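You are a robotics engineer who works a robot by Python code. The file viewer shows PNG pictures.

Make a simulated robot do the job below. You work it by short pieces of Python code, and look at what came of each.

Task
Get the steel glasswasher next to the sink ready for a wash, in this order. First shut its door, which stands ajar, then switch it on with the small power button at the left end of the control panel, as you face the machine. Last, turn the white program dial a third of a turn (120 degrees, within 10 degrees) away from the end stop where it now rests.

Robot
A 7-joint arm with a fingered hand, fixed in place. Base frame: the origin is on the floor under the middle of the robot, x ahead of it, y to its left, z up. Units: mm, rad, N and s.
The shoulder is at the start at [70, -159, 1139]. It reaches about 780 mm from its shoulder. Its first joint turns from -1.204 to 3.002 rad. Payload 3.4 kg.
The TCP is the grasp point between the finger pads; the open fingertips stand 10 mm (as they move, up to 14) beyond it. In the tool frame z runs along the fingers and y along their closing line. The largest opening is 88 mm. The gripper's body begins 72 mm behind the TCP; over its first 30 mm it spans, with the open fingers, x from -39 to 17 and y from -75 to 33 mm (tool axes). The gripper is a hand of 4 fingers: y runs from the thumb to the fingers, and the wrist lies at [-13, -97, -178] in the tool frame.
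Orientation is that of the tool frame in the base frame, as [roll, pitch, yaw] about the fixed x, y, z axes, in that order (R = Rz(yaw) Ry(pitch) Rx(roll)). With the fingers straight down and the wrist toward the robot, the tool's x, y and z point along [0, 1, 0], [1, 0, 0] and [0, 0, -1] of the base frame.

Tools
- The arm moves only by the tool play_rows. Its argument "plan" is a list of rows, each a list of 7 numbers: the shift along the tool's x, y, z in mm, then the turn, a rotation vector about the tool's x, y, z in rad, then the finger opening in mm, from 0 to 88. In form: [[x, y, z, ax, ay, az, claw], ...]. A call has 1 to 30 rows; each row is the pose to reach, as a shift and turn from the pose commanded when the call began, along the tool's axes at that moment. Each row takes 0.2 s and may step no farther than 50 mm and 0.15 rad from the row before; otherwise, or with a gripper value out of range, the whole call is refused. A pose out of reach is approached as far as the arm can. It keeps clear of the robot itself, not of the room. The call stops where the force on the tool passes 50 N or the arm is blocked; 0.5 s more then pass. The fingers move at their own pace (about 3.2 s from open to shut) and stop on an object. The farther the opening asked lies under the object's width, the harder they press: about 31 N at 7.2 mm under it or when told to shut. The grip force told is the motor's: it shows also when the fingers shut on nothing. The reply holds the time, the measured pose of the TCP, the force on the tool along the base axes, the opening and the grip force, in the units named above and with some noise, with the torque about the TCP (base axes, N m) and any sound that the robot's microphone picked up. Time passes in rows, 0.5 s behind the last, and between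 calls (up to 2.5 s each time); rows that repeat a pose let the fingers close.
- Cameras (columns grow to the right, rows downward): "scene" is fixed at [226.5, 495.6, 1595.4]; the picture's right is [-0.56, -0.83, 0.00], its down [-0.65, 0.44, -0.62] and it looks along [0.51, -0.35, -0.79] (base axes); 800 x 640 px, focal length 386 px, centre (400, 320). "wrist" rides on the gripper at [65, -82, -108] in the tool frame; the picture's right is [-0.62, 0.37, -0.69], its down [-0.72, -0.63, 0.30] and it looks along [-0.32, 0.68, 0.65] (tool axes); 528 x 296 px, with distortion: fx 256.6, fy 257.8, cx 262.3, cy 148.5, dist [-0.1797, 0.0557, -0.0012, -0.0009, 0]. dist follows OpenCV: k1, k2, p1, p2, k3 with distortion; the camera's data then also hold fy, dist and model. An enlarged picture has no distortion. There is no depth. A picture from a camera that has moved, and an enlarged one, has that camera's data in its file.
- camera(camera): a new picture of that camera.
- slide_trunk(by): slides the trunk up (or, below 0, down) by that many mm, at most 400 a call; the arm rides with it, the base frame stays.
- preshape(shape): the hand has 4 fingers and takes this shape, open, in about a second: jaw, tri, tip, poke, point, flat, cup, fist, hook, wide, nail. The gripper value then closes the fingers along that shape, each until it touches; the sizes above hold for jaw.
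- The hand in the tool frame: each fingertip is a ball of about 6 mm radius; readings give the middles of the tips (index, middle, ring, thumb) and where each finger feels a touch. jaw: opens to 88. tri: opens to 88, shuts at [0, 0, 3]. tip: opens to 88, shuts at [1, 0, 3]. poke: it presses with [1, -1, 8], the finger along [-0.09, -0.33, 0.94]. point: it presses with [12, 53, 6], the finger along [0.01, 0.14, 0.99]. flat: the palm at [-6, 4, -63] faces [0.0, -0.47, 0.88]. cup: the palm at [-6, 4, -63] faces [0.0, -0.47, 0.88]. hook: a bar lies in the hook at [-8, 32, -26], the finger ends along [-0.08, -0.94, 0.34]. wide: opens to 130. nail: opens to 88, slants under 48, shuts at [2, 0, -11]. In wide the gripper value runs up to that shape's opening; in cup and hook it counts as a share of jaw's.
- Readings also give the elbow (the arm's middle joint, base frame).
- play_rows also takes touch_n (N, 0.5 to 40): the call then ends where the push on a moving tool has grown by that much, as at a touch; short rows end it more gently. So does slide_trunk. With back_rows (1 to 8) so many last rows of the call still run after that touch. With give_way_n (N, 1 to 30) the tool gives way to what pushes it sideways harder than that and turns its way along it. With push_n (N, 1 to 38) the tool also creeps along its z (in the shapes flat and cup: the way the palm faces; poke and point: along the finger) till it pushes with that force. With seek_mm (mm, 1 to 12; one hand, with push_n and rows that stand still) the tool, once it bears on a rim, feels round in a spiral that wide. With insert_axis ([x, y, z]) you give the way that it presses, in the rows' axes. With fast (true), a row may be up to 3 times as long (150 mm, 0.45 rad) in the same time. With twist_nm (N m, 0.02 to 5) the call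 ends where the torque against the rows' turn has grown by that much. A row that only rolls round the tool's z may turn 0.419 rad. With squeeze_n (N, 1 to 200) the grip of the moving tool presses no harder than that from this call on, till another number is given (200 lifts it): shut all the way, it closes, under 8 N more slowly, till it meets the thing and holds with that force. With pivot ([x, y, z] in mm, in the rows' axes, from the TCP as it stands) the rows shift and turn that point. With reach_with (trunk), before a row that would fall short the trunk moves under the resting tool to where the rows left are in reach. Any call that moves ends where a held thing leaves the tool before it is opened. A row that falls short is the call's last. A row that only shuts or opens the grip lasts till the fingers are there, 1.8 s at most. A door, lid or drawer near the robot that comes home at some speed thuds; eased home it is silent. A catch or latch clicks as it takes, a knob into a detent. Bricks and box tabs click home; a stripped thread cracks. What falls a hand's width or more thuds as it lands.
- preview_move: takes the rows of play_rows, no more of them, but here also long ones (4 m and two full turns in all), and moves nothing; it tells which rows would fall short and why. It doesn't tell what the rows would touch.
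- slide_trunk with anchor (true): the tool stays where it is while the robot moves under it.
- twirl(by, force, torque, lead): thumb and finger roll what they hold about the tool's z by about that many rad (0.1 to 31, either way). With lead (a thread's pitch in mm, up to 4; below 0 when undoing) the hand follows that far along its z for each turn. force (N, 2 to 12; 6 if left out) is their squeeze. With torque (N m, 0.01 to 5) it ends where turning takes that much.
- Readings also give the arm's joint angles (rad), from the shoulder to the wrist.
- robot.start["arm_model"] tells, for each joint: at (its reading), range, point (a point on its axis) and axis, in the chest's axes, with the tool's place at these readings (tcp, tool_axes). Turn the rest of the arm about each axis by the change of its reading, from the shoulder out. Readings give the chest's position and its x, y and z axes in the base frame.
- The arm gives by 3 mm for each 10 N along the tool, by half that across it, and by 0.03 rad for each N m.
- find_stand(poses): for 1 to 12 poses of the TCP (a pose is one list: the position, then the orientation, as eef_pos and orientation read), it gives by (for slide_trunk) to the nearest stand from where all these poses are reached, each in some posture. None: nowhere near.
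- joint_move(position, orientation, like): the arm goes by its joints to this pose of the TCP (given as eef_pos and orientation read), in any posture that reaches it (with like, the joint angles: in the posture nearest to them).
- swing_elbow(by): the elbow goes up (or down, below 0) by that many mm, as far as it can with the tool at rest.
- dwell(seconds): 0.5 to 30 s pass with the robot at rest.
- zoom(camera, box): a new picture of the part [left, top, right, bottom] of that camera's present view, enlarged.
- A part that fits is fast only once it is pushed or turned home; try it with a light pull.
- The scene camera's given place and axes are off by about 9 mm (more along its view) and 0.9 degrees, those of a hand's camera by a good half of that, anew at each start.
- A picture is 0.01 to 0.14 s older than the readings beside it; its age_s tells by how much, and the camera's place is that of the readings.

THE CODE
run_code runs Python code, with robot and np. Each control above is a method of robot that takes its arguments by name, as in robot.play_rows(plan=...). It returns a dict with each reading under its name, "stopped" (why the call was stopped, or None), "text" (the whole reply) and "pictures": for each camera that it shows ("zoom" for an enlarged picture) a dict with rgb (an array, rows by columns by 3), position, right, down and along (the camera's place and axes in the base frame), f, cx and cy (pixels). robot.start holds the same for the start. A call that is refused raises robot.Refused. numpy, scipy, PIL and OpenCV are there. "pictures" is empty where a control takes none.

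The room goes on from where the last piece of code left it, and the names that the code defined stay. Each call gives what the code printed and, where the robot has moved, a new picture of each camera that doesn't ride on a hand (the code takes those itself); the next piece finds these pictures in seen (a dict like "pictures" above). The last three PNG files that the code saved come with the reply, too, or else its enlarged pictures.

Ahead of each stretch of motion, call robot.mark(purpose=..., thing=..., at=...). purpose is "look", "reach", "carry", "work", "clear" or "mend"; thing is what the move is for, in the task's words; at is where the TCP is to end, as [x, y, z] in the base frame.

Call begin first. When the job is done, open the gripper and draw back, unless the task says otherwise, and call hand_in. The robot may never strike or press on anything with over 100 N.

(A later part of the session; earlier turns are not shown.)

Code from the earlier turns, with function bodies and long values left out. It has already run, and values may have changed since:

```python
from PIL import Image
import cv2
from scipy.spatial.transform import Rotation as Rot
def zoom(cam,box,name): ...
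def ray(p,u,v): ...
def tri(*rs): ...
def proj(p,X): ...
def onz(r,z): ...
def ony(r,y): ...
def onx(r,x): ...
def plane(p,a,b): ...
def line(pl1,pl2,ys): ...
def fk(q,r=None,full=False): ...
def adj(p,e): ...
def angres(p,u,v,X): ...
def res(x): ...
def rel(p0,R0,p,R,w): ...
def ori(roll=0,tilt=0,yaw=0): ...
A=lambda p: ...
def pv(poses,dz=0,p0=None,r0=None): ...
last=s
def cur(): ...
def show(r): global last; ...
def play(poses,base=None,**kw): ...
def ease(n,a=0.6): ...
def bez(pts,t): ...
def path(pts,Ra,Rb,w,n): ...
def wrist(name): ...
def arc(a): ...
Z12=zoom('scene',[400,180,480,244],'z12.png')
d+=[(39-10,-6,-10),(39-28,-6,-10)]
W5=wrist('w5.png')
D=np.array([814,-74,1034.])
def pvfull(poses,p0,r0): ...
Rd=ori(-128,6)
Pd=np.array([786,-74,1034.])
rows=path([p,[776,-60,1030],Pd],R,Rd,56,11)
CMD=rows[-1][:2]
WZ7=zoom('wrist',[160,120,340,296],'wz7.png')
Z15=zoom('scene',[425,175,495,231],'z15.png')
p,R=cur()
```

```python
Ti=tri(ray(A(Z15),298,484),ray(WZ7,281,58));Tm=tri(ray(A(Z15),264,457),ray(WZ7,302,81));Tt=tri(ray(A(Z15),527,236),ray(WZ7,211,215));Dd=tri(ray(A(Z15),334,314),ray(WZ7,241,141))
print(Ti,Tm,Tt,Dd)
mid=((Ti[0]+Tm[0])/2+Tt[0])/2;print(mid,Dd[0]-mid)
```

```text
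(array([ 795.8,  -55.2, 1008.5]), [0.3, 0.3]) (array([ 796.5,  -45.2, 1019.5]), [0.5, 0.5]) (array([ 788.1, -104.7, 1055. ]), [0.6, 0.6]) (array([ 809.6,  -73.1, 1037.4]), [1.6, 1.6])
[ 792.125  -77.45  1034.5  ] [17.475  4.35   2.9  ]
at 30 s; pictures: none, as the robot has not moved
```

```python
p,R=cur();CMD=(p,R)
G=p+[26.5,2.2,3.3]
robot.mark(purpose='reach',thing='program dial',at=[float(v) for v in G.round()])
rows=[(p+[7,1.6,2.4],R,53),(p+[16,2.2,3.3],R,50),(p+[23,2.2,3.3],R,47),(G,R,44),(G,R,28)]
r=play(rows,base=CMD,squeeze_n=18);CMD=(G,R)
WZ8=zoom('wrist',[160,120,340,296],'wz8.png')
Z16=zoom('scene',[425,175,495,231],'z16.png')
p,R=cur()
for t in last['fingertips']: print((p+R@t).round(1))
print(G)
```

```text
clock: 33.2
eef_pos: [812.7, -71.5, 1035.3]
orientation: [-1.457, 0.906, -1.562]
force: [-3.3, 1.1, -0.7]
ft_torque: [-0.02, 0.06, 0.08]
width: 31.1
grip_force: 14.6
shape: tri
fingertips: [[6.8, 21.7, 3.5], [-7.2, 22.7, 2.3], [-21.1, -4.1, -54.9], [0.1, -22.8, 2.2]]
touch: [[6.6, 18.2, 3.9], [-7.2, 20.2, 4.2], -, [-0.1, -17.9, 1.6]]
joint angles: [1.908, -0.197, -0.466, 0.511, -1.534, 0.518, -0.237]
elbow: [338.1, -116.7, 1096.1]
joints allow a turn about the tool's z of: [1.571, -0.524]
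trunk travel left (down, up): [-652.0, 188.0]
chest position: [-6.1, -8.2, 1030.4]
chest axes: [[1.0, 0.0, 0.007], [-0.0001, 1.0, 0.0081], [-0.007, -0.0081, 0.9999]]
wz8.png (296, 528, 3) 399.6 285.4 45.4
z16.png (640, 800, 3) 4410.7 -285.7 1657.1
[ 818.5  -59.  1016.9]
[ 817.4  -49.5 1027.2]
[ 757.6  -57.3 1050.6]
[ 812.5  -89.6 1049.3]
[ 813.8  -71.2 1035.3]
at 33 s; pictures: scene, wz8.png, z16.png
```

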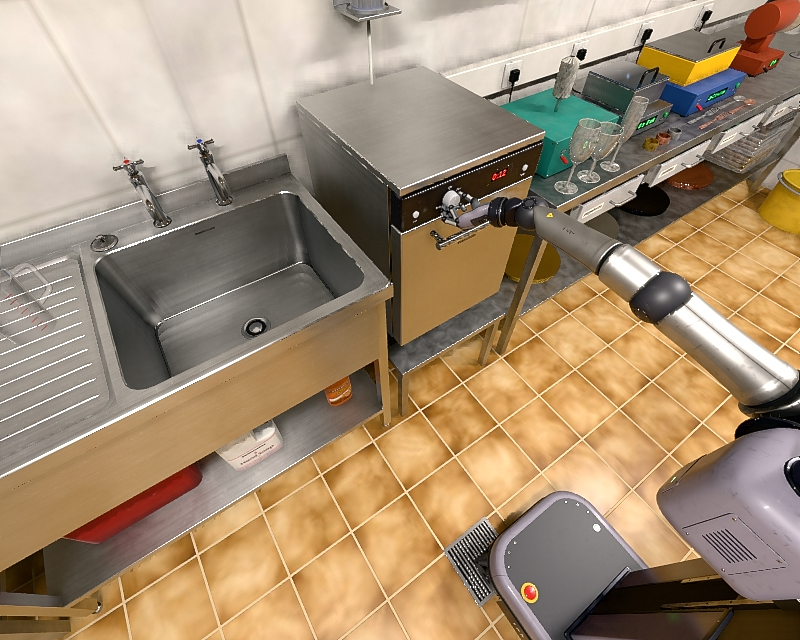

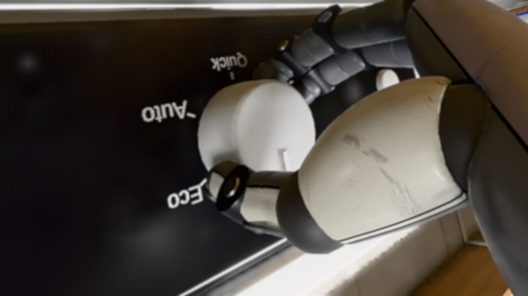

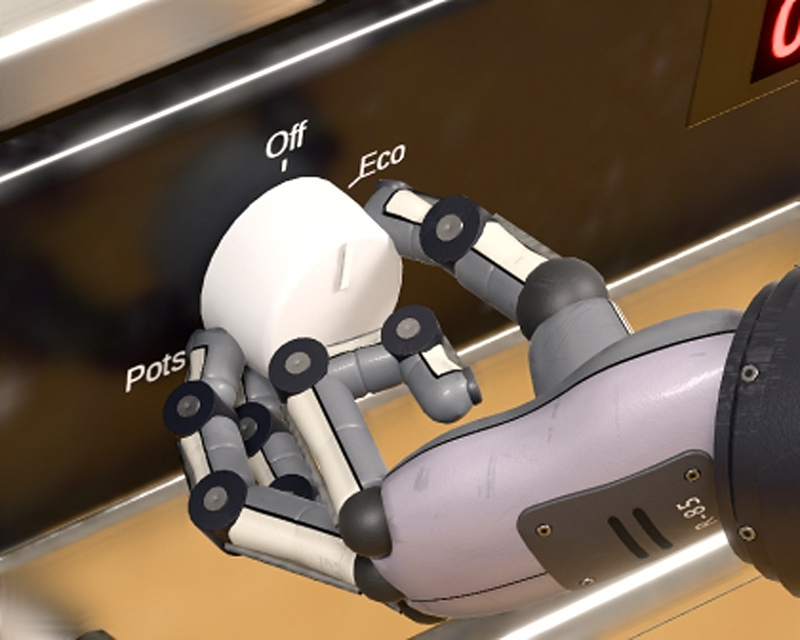

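```python
Gc,Rc=CMD
def turn(a): return Gc,Rot.from_euler('x',a,degrees=True).as_matrix()@Rc
rows=[(*turn(121*t),28) for t in ease(20)]
t=robot.preview_move(plan=[[float(v) for v in rel(Gc,Rc,*x)] for x in rows])['text'];print(t)
if t.startswith('every row'):
    robot.mark(purpose='work',thing='program dial',at=[float(v) for v in Gc.round()])
    Rbefore=cur()[1]
    r=play(rows,base=CMD,twist_nm=0.6);CMD=rows[-1][:2]
    print('turned',np.degrees(Rot.from_matrix(cur()[1]@Rbefore.T).as_rotvec()))
    WZ9=zoom('wrist',[190,130,330,250],'wz9.png')
    Z17=zoom('scene',[425,175,495,231],'z17.png')
```

```text
every row is in reach
fingertips at the last pose, as now bent (base frame): [[820.0, -63.0, 1057.0], [820.0, -77.0, 1060.0], [759.0, -93.0, 1042.0], [813.0, -74.0, 1015.0]]
clock: 37.7
eef_pos: [812.6, -68.8, 1037.3]
orientation: [1.69, 0.131, 1.579]
force: [-2.5, 7.7, 0.1]
ft_torque: [-0.02, -0.13, 0.0]
width: 31.0
grip_force: 13.4
shape: tri
fingertips: [[7.5, 22.5, 2.9], [-7.2, 22.7, 2.3], [-21.1, -4.1, -54.9], [1.5, -20.9, 2.6]]
touch: [[6.8, 18.8, 4.2], [-6.2, 20.4, 3.5], -, [0.8, -18.0, 2.5]]
joint angles: [1.641, -0.033, 0.461, 0.422, -0.321, 0.831, -0.335]
elbow: [351.6, -138.4, 1023.6]
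joints allow a turn about the tool's z of: [0.524, -1.571]
trunk travel left (down, up): [-652.0, 188.0]
chest position: [-7.3, -6.4, 1030.4]
chest axes: [[1.0, 0.0001, 0.0076], [-0.0001, 1.0, 0.0066], [-0.0076, -0.0066, 0.9999]]
heard: click, click
turned [120.57840999   1.16678389  -0.36791356]
wz9.png (296, 528, 3) 611.9 269.6 44.3
z17.png (640, 800, 3) 4410.7 -285.7 1657.1
at 38 s; pictures: scene, wz9.png, z17.png
```

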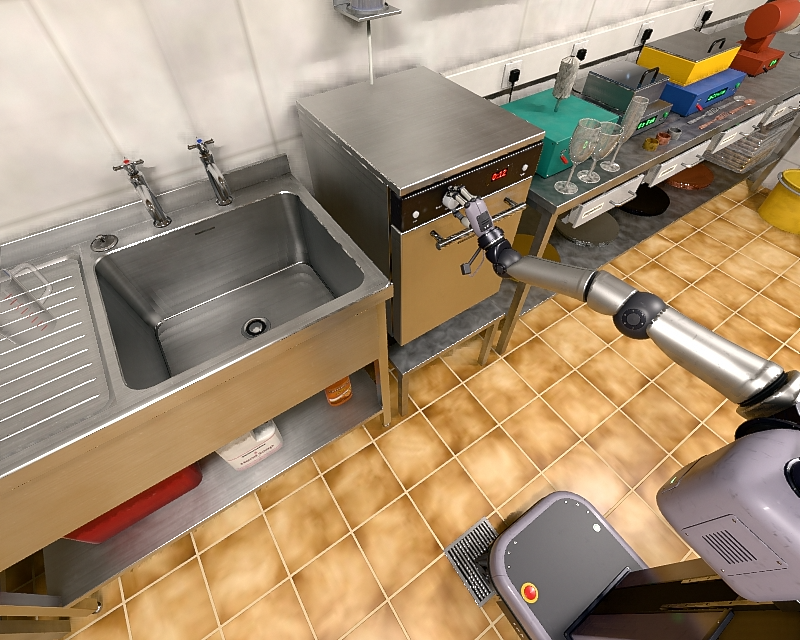

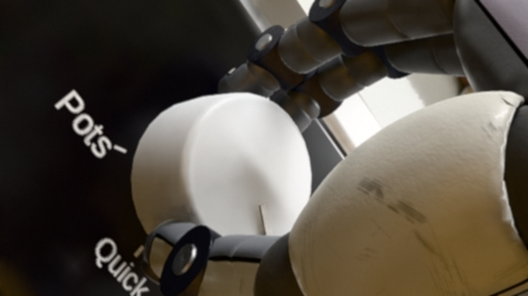

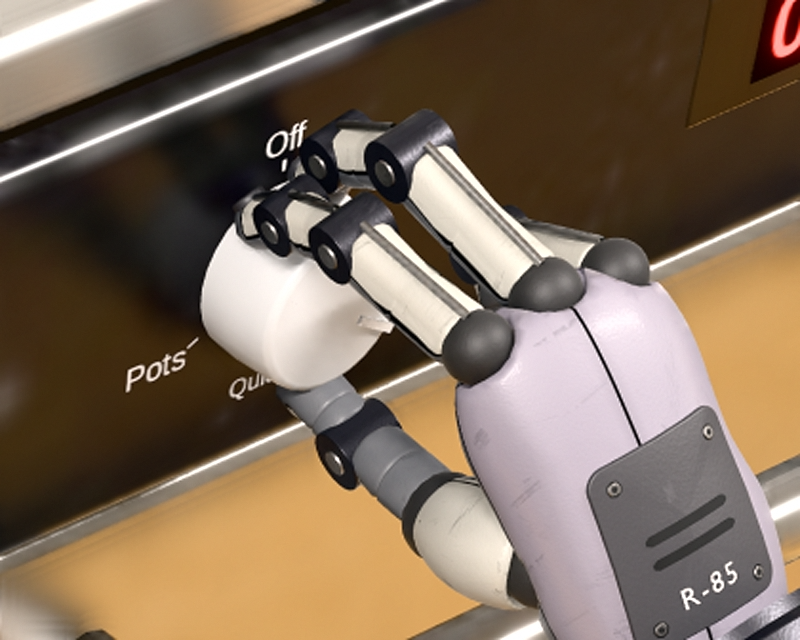

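```python
def rect(p,x,name,c=(-73,1036),half=50,k=7):
    u=np.arange(2*half*k)/k-half
    Y,Zz=np.meshgrid(c[0]-u,c[1]-u);V=np.stack([np.full_like(Y,x),Y,Zz],-1)-p['position'];z=V@p['along']
    mx=(p['cx']+p['f']*(V@p['right'])/z).astype('f4');my=(p['cy']+p['f']*(V@p['down'])/z).astype('f4')
    im=cv2.remap(p['rgb'],mx,my,cv2.INTER_CUBIC)
    if name: Image.fromarray(im).save(name)
    return im
Z18=robot.zoom(camera='scene',box=[436,186,470,213])['pictures']['zoom']
Image.fromarray(np.hstack([rect(A(Z15),809,None,half=30,k=9),rect(A(Z18),809,None,half=30,k=9)])).save('r1.png')
Image.fromarray(np.hstack([rect(WZ8,808,None,half=30,k=9),rect(WZ9,808,None,half=30,k=9)])).save('r2.png')
Image.fromarray(np.hstack([rect(WZ7,831,None,k=6),rect(A(Z15),832,None,k=6)])).save('r3.png')
```

```text
at 38 s; pictures: r1.png, r2.png, r3.png
```

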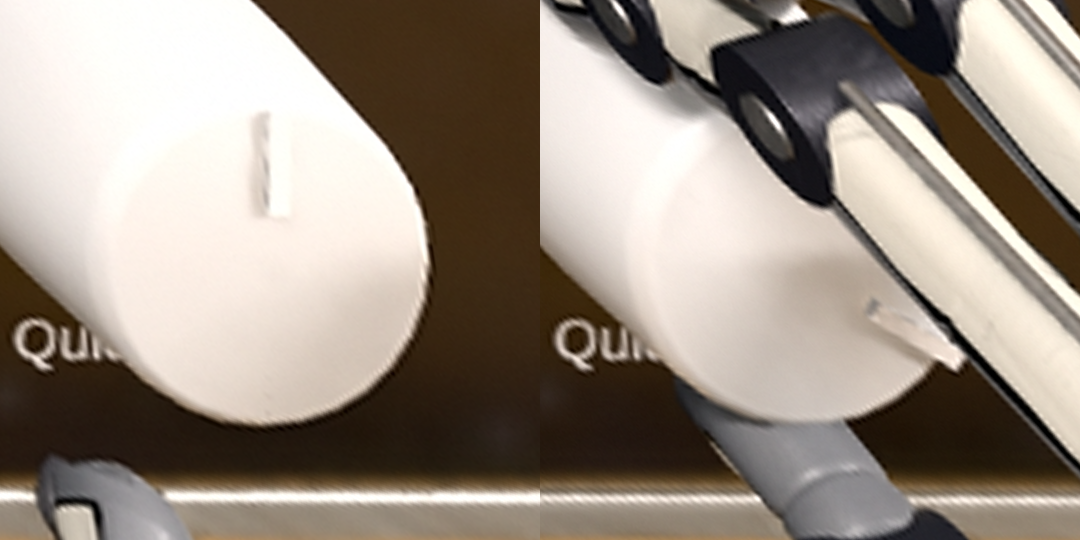

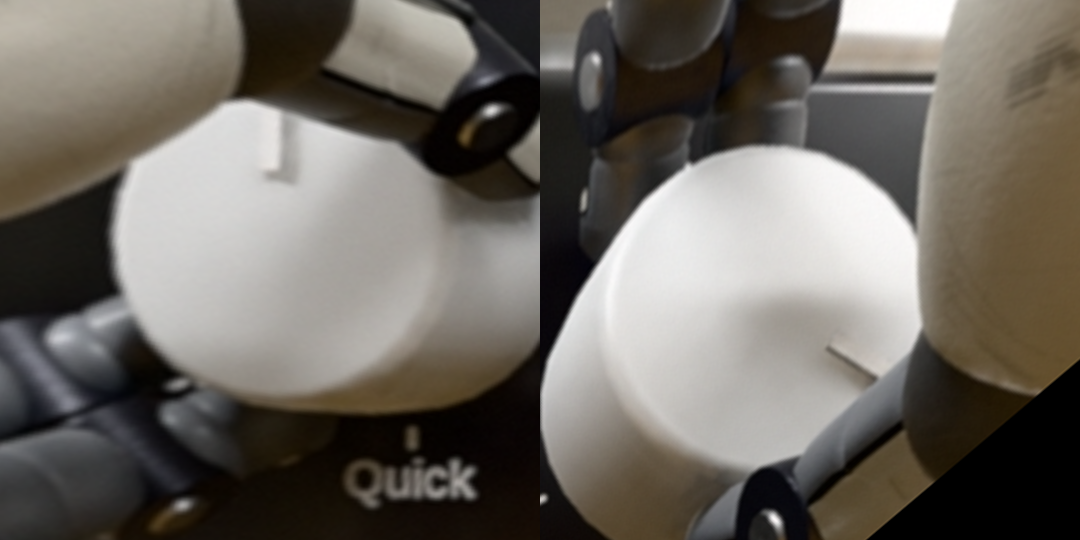

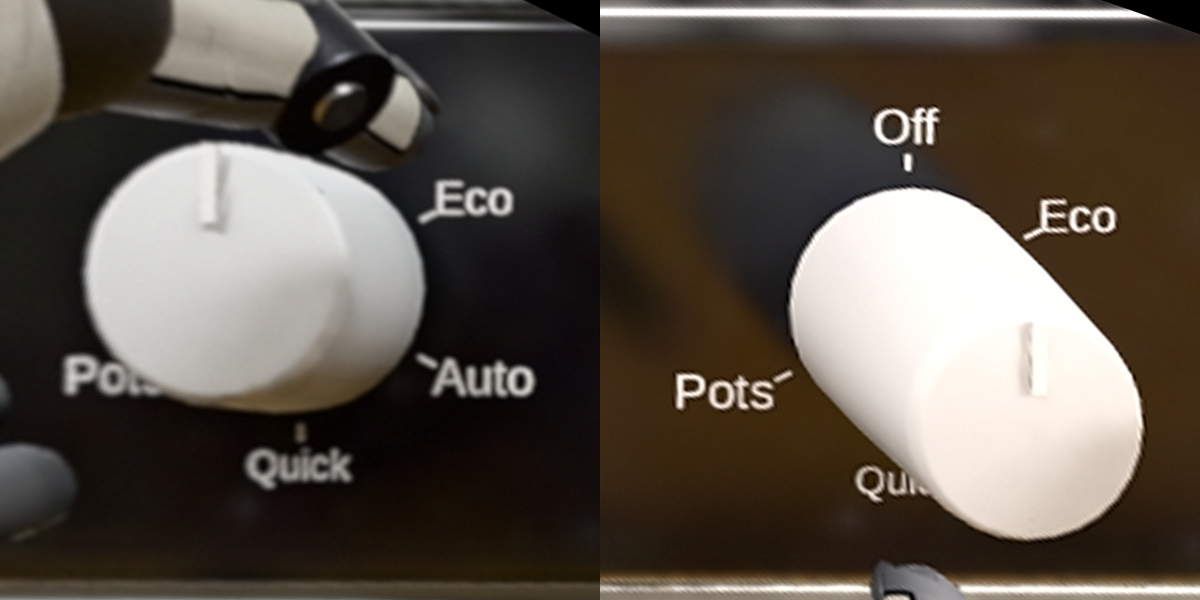

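```python
p,R=CMD
robot.mark(purpose='clear',thing='program dial',at=[float(v) for v in (p+[-100,0,0]).round()])
rows=[(p,R,54)]+[(p+np.array([-100*t,0,0]),R,88) for t in ease(7,0.85)]
r=play(rows,base=CMD)
Z19=robot.zoom(camera='scene',box=[430,180,474,215])['pictures']['zoom']
WZ10=robot.zoom(camera='wrist',box=[60,60,260,220])['pictures']['zoom']
Image.fromarray(np.hstack([rect(A(Z19),809,None,half=30,k=9),rect(WZ10,808,None,half=54,k=5)])).save('r1.png')
Z20=zoom('scene',[360,120,580,360],'z20.png')
W7=wrist('w7.png')
```

```text
clock: 41.0
eef_pos: [714.6, -72.8, 1036.5]
orientation: [1.686, 0.121, 1.58]
force: [-0.3, 0.6, 0.5]
ft_torque: [0.02, 0.0, 0.02]
width: 82.3
grip_force: 0.1
shape: tri
fingertips: [[7.2, 49.3, 3.4], [-7.4, 50.4, 3.4], [-20.3, -6.0, -46.6], [0.0, -49.8, 1.4]]
joint angles: [2.059, 0.183, 0.459, 1.401, -0.251, 1.323, -0.513]
elbow: [328.4, -195.7, 1135.7]
joints allow a turn about the tool's z of: [5.411, -2.094]
trunk travel left (down, up): [-652.0, 188.0]
chest position: [-5.5, -8.4, 1029.9]
chest axes: [[1.0, -0.0001, 0.007], [0.0, 1.0, 0.0085], [-0.007, -0.0085, 0.9999]]
z20.png (640, 800, 3) 1029.2 213.3 533.3
at 41 s; pictures: scene, r1.png, z20.png, w7.png
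```

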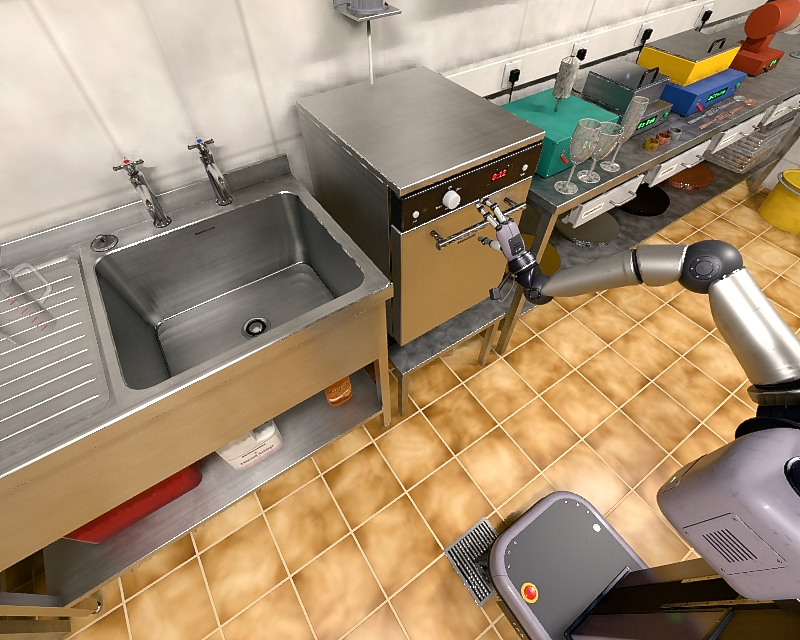

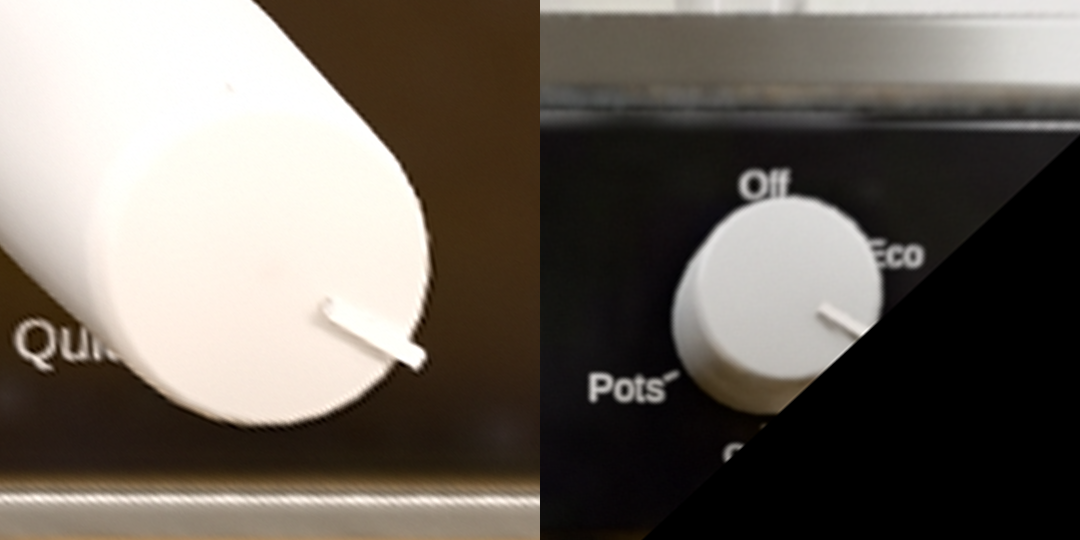

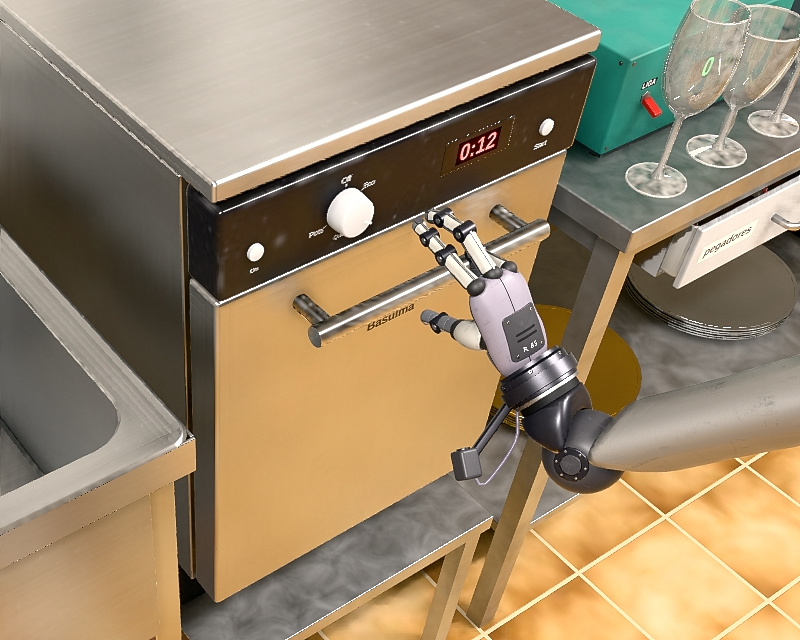

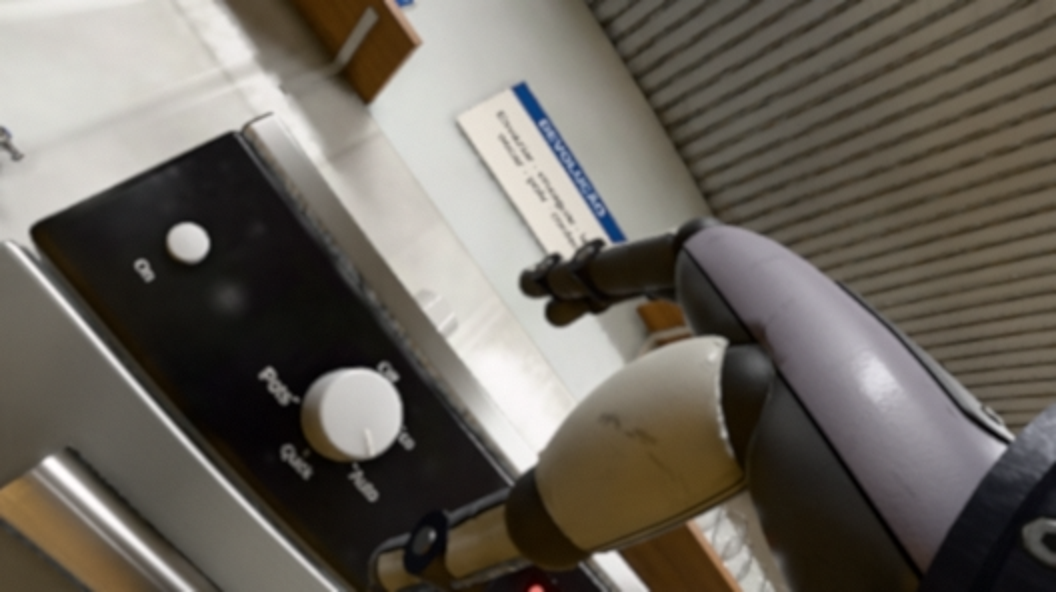

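Request:
hand_in()

```text
Handed in.
```

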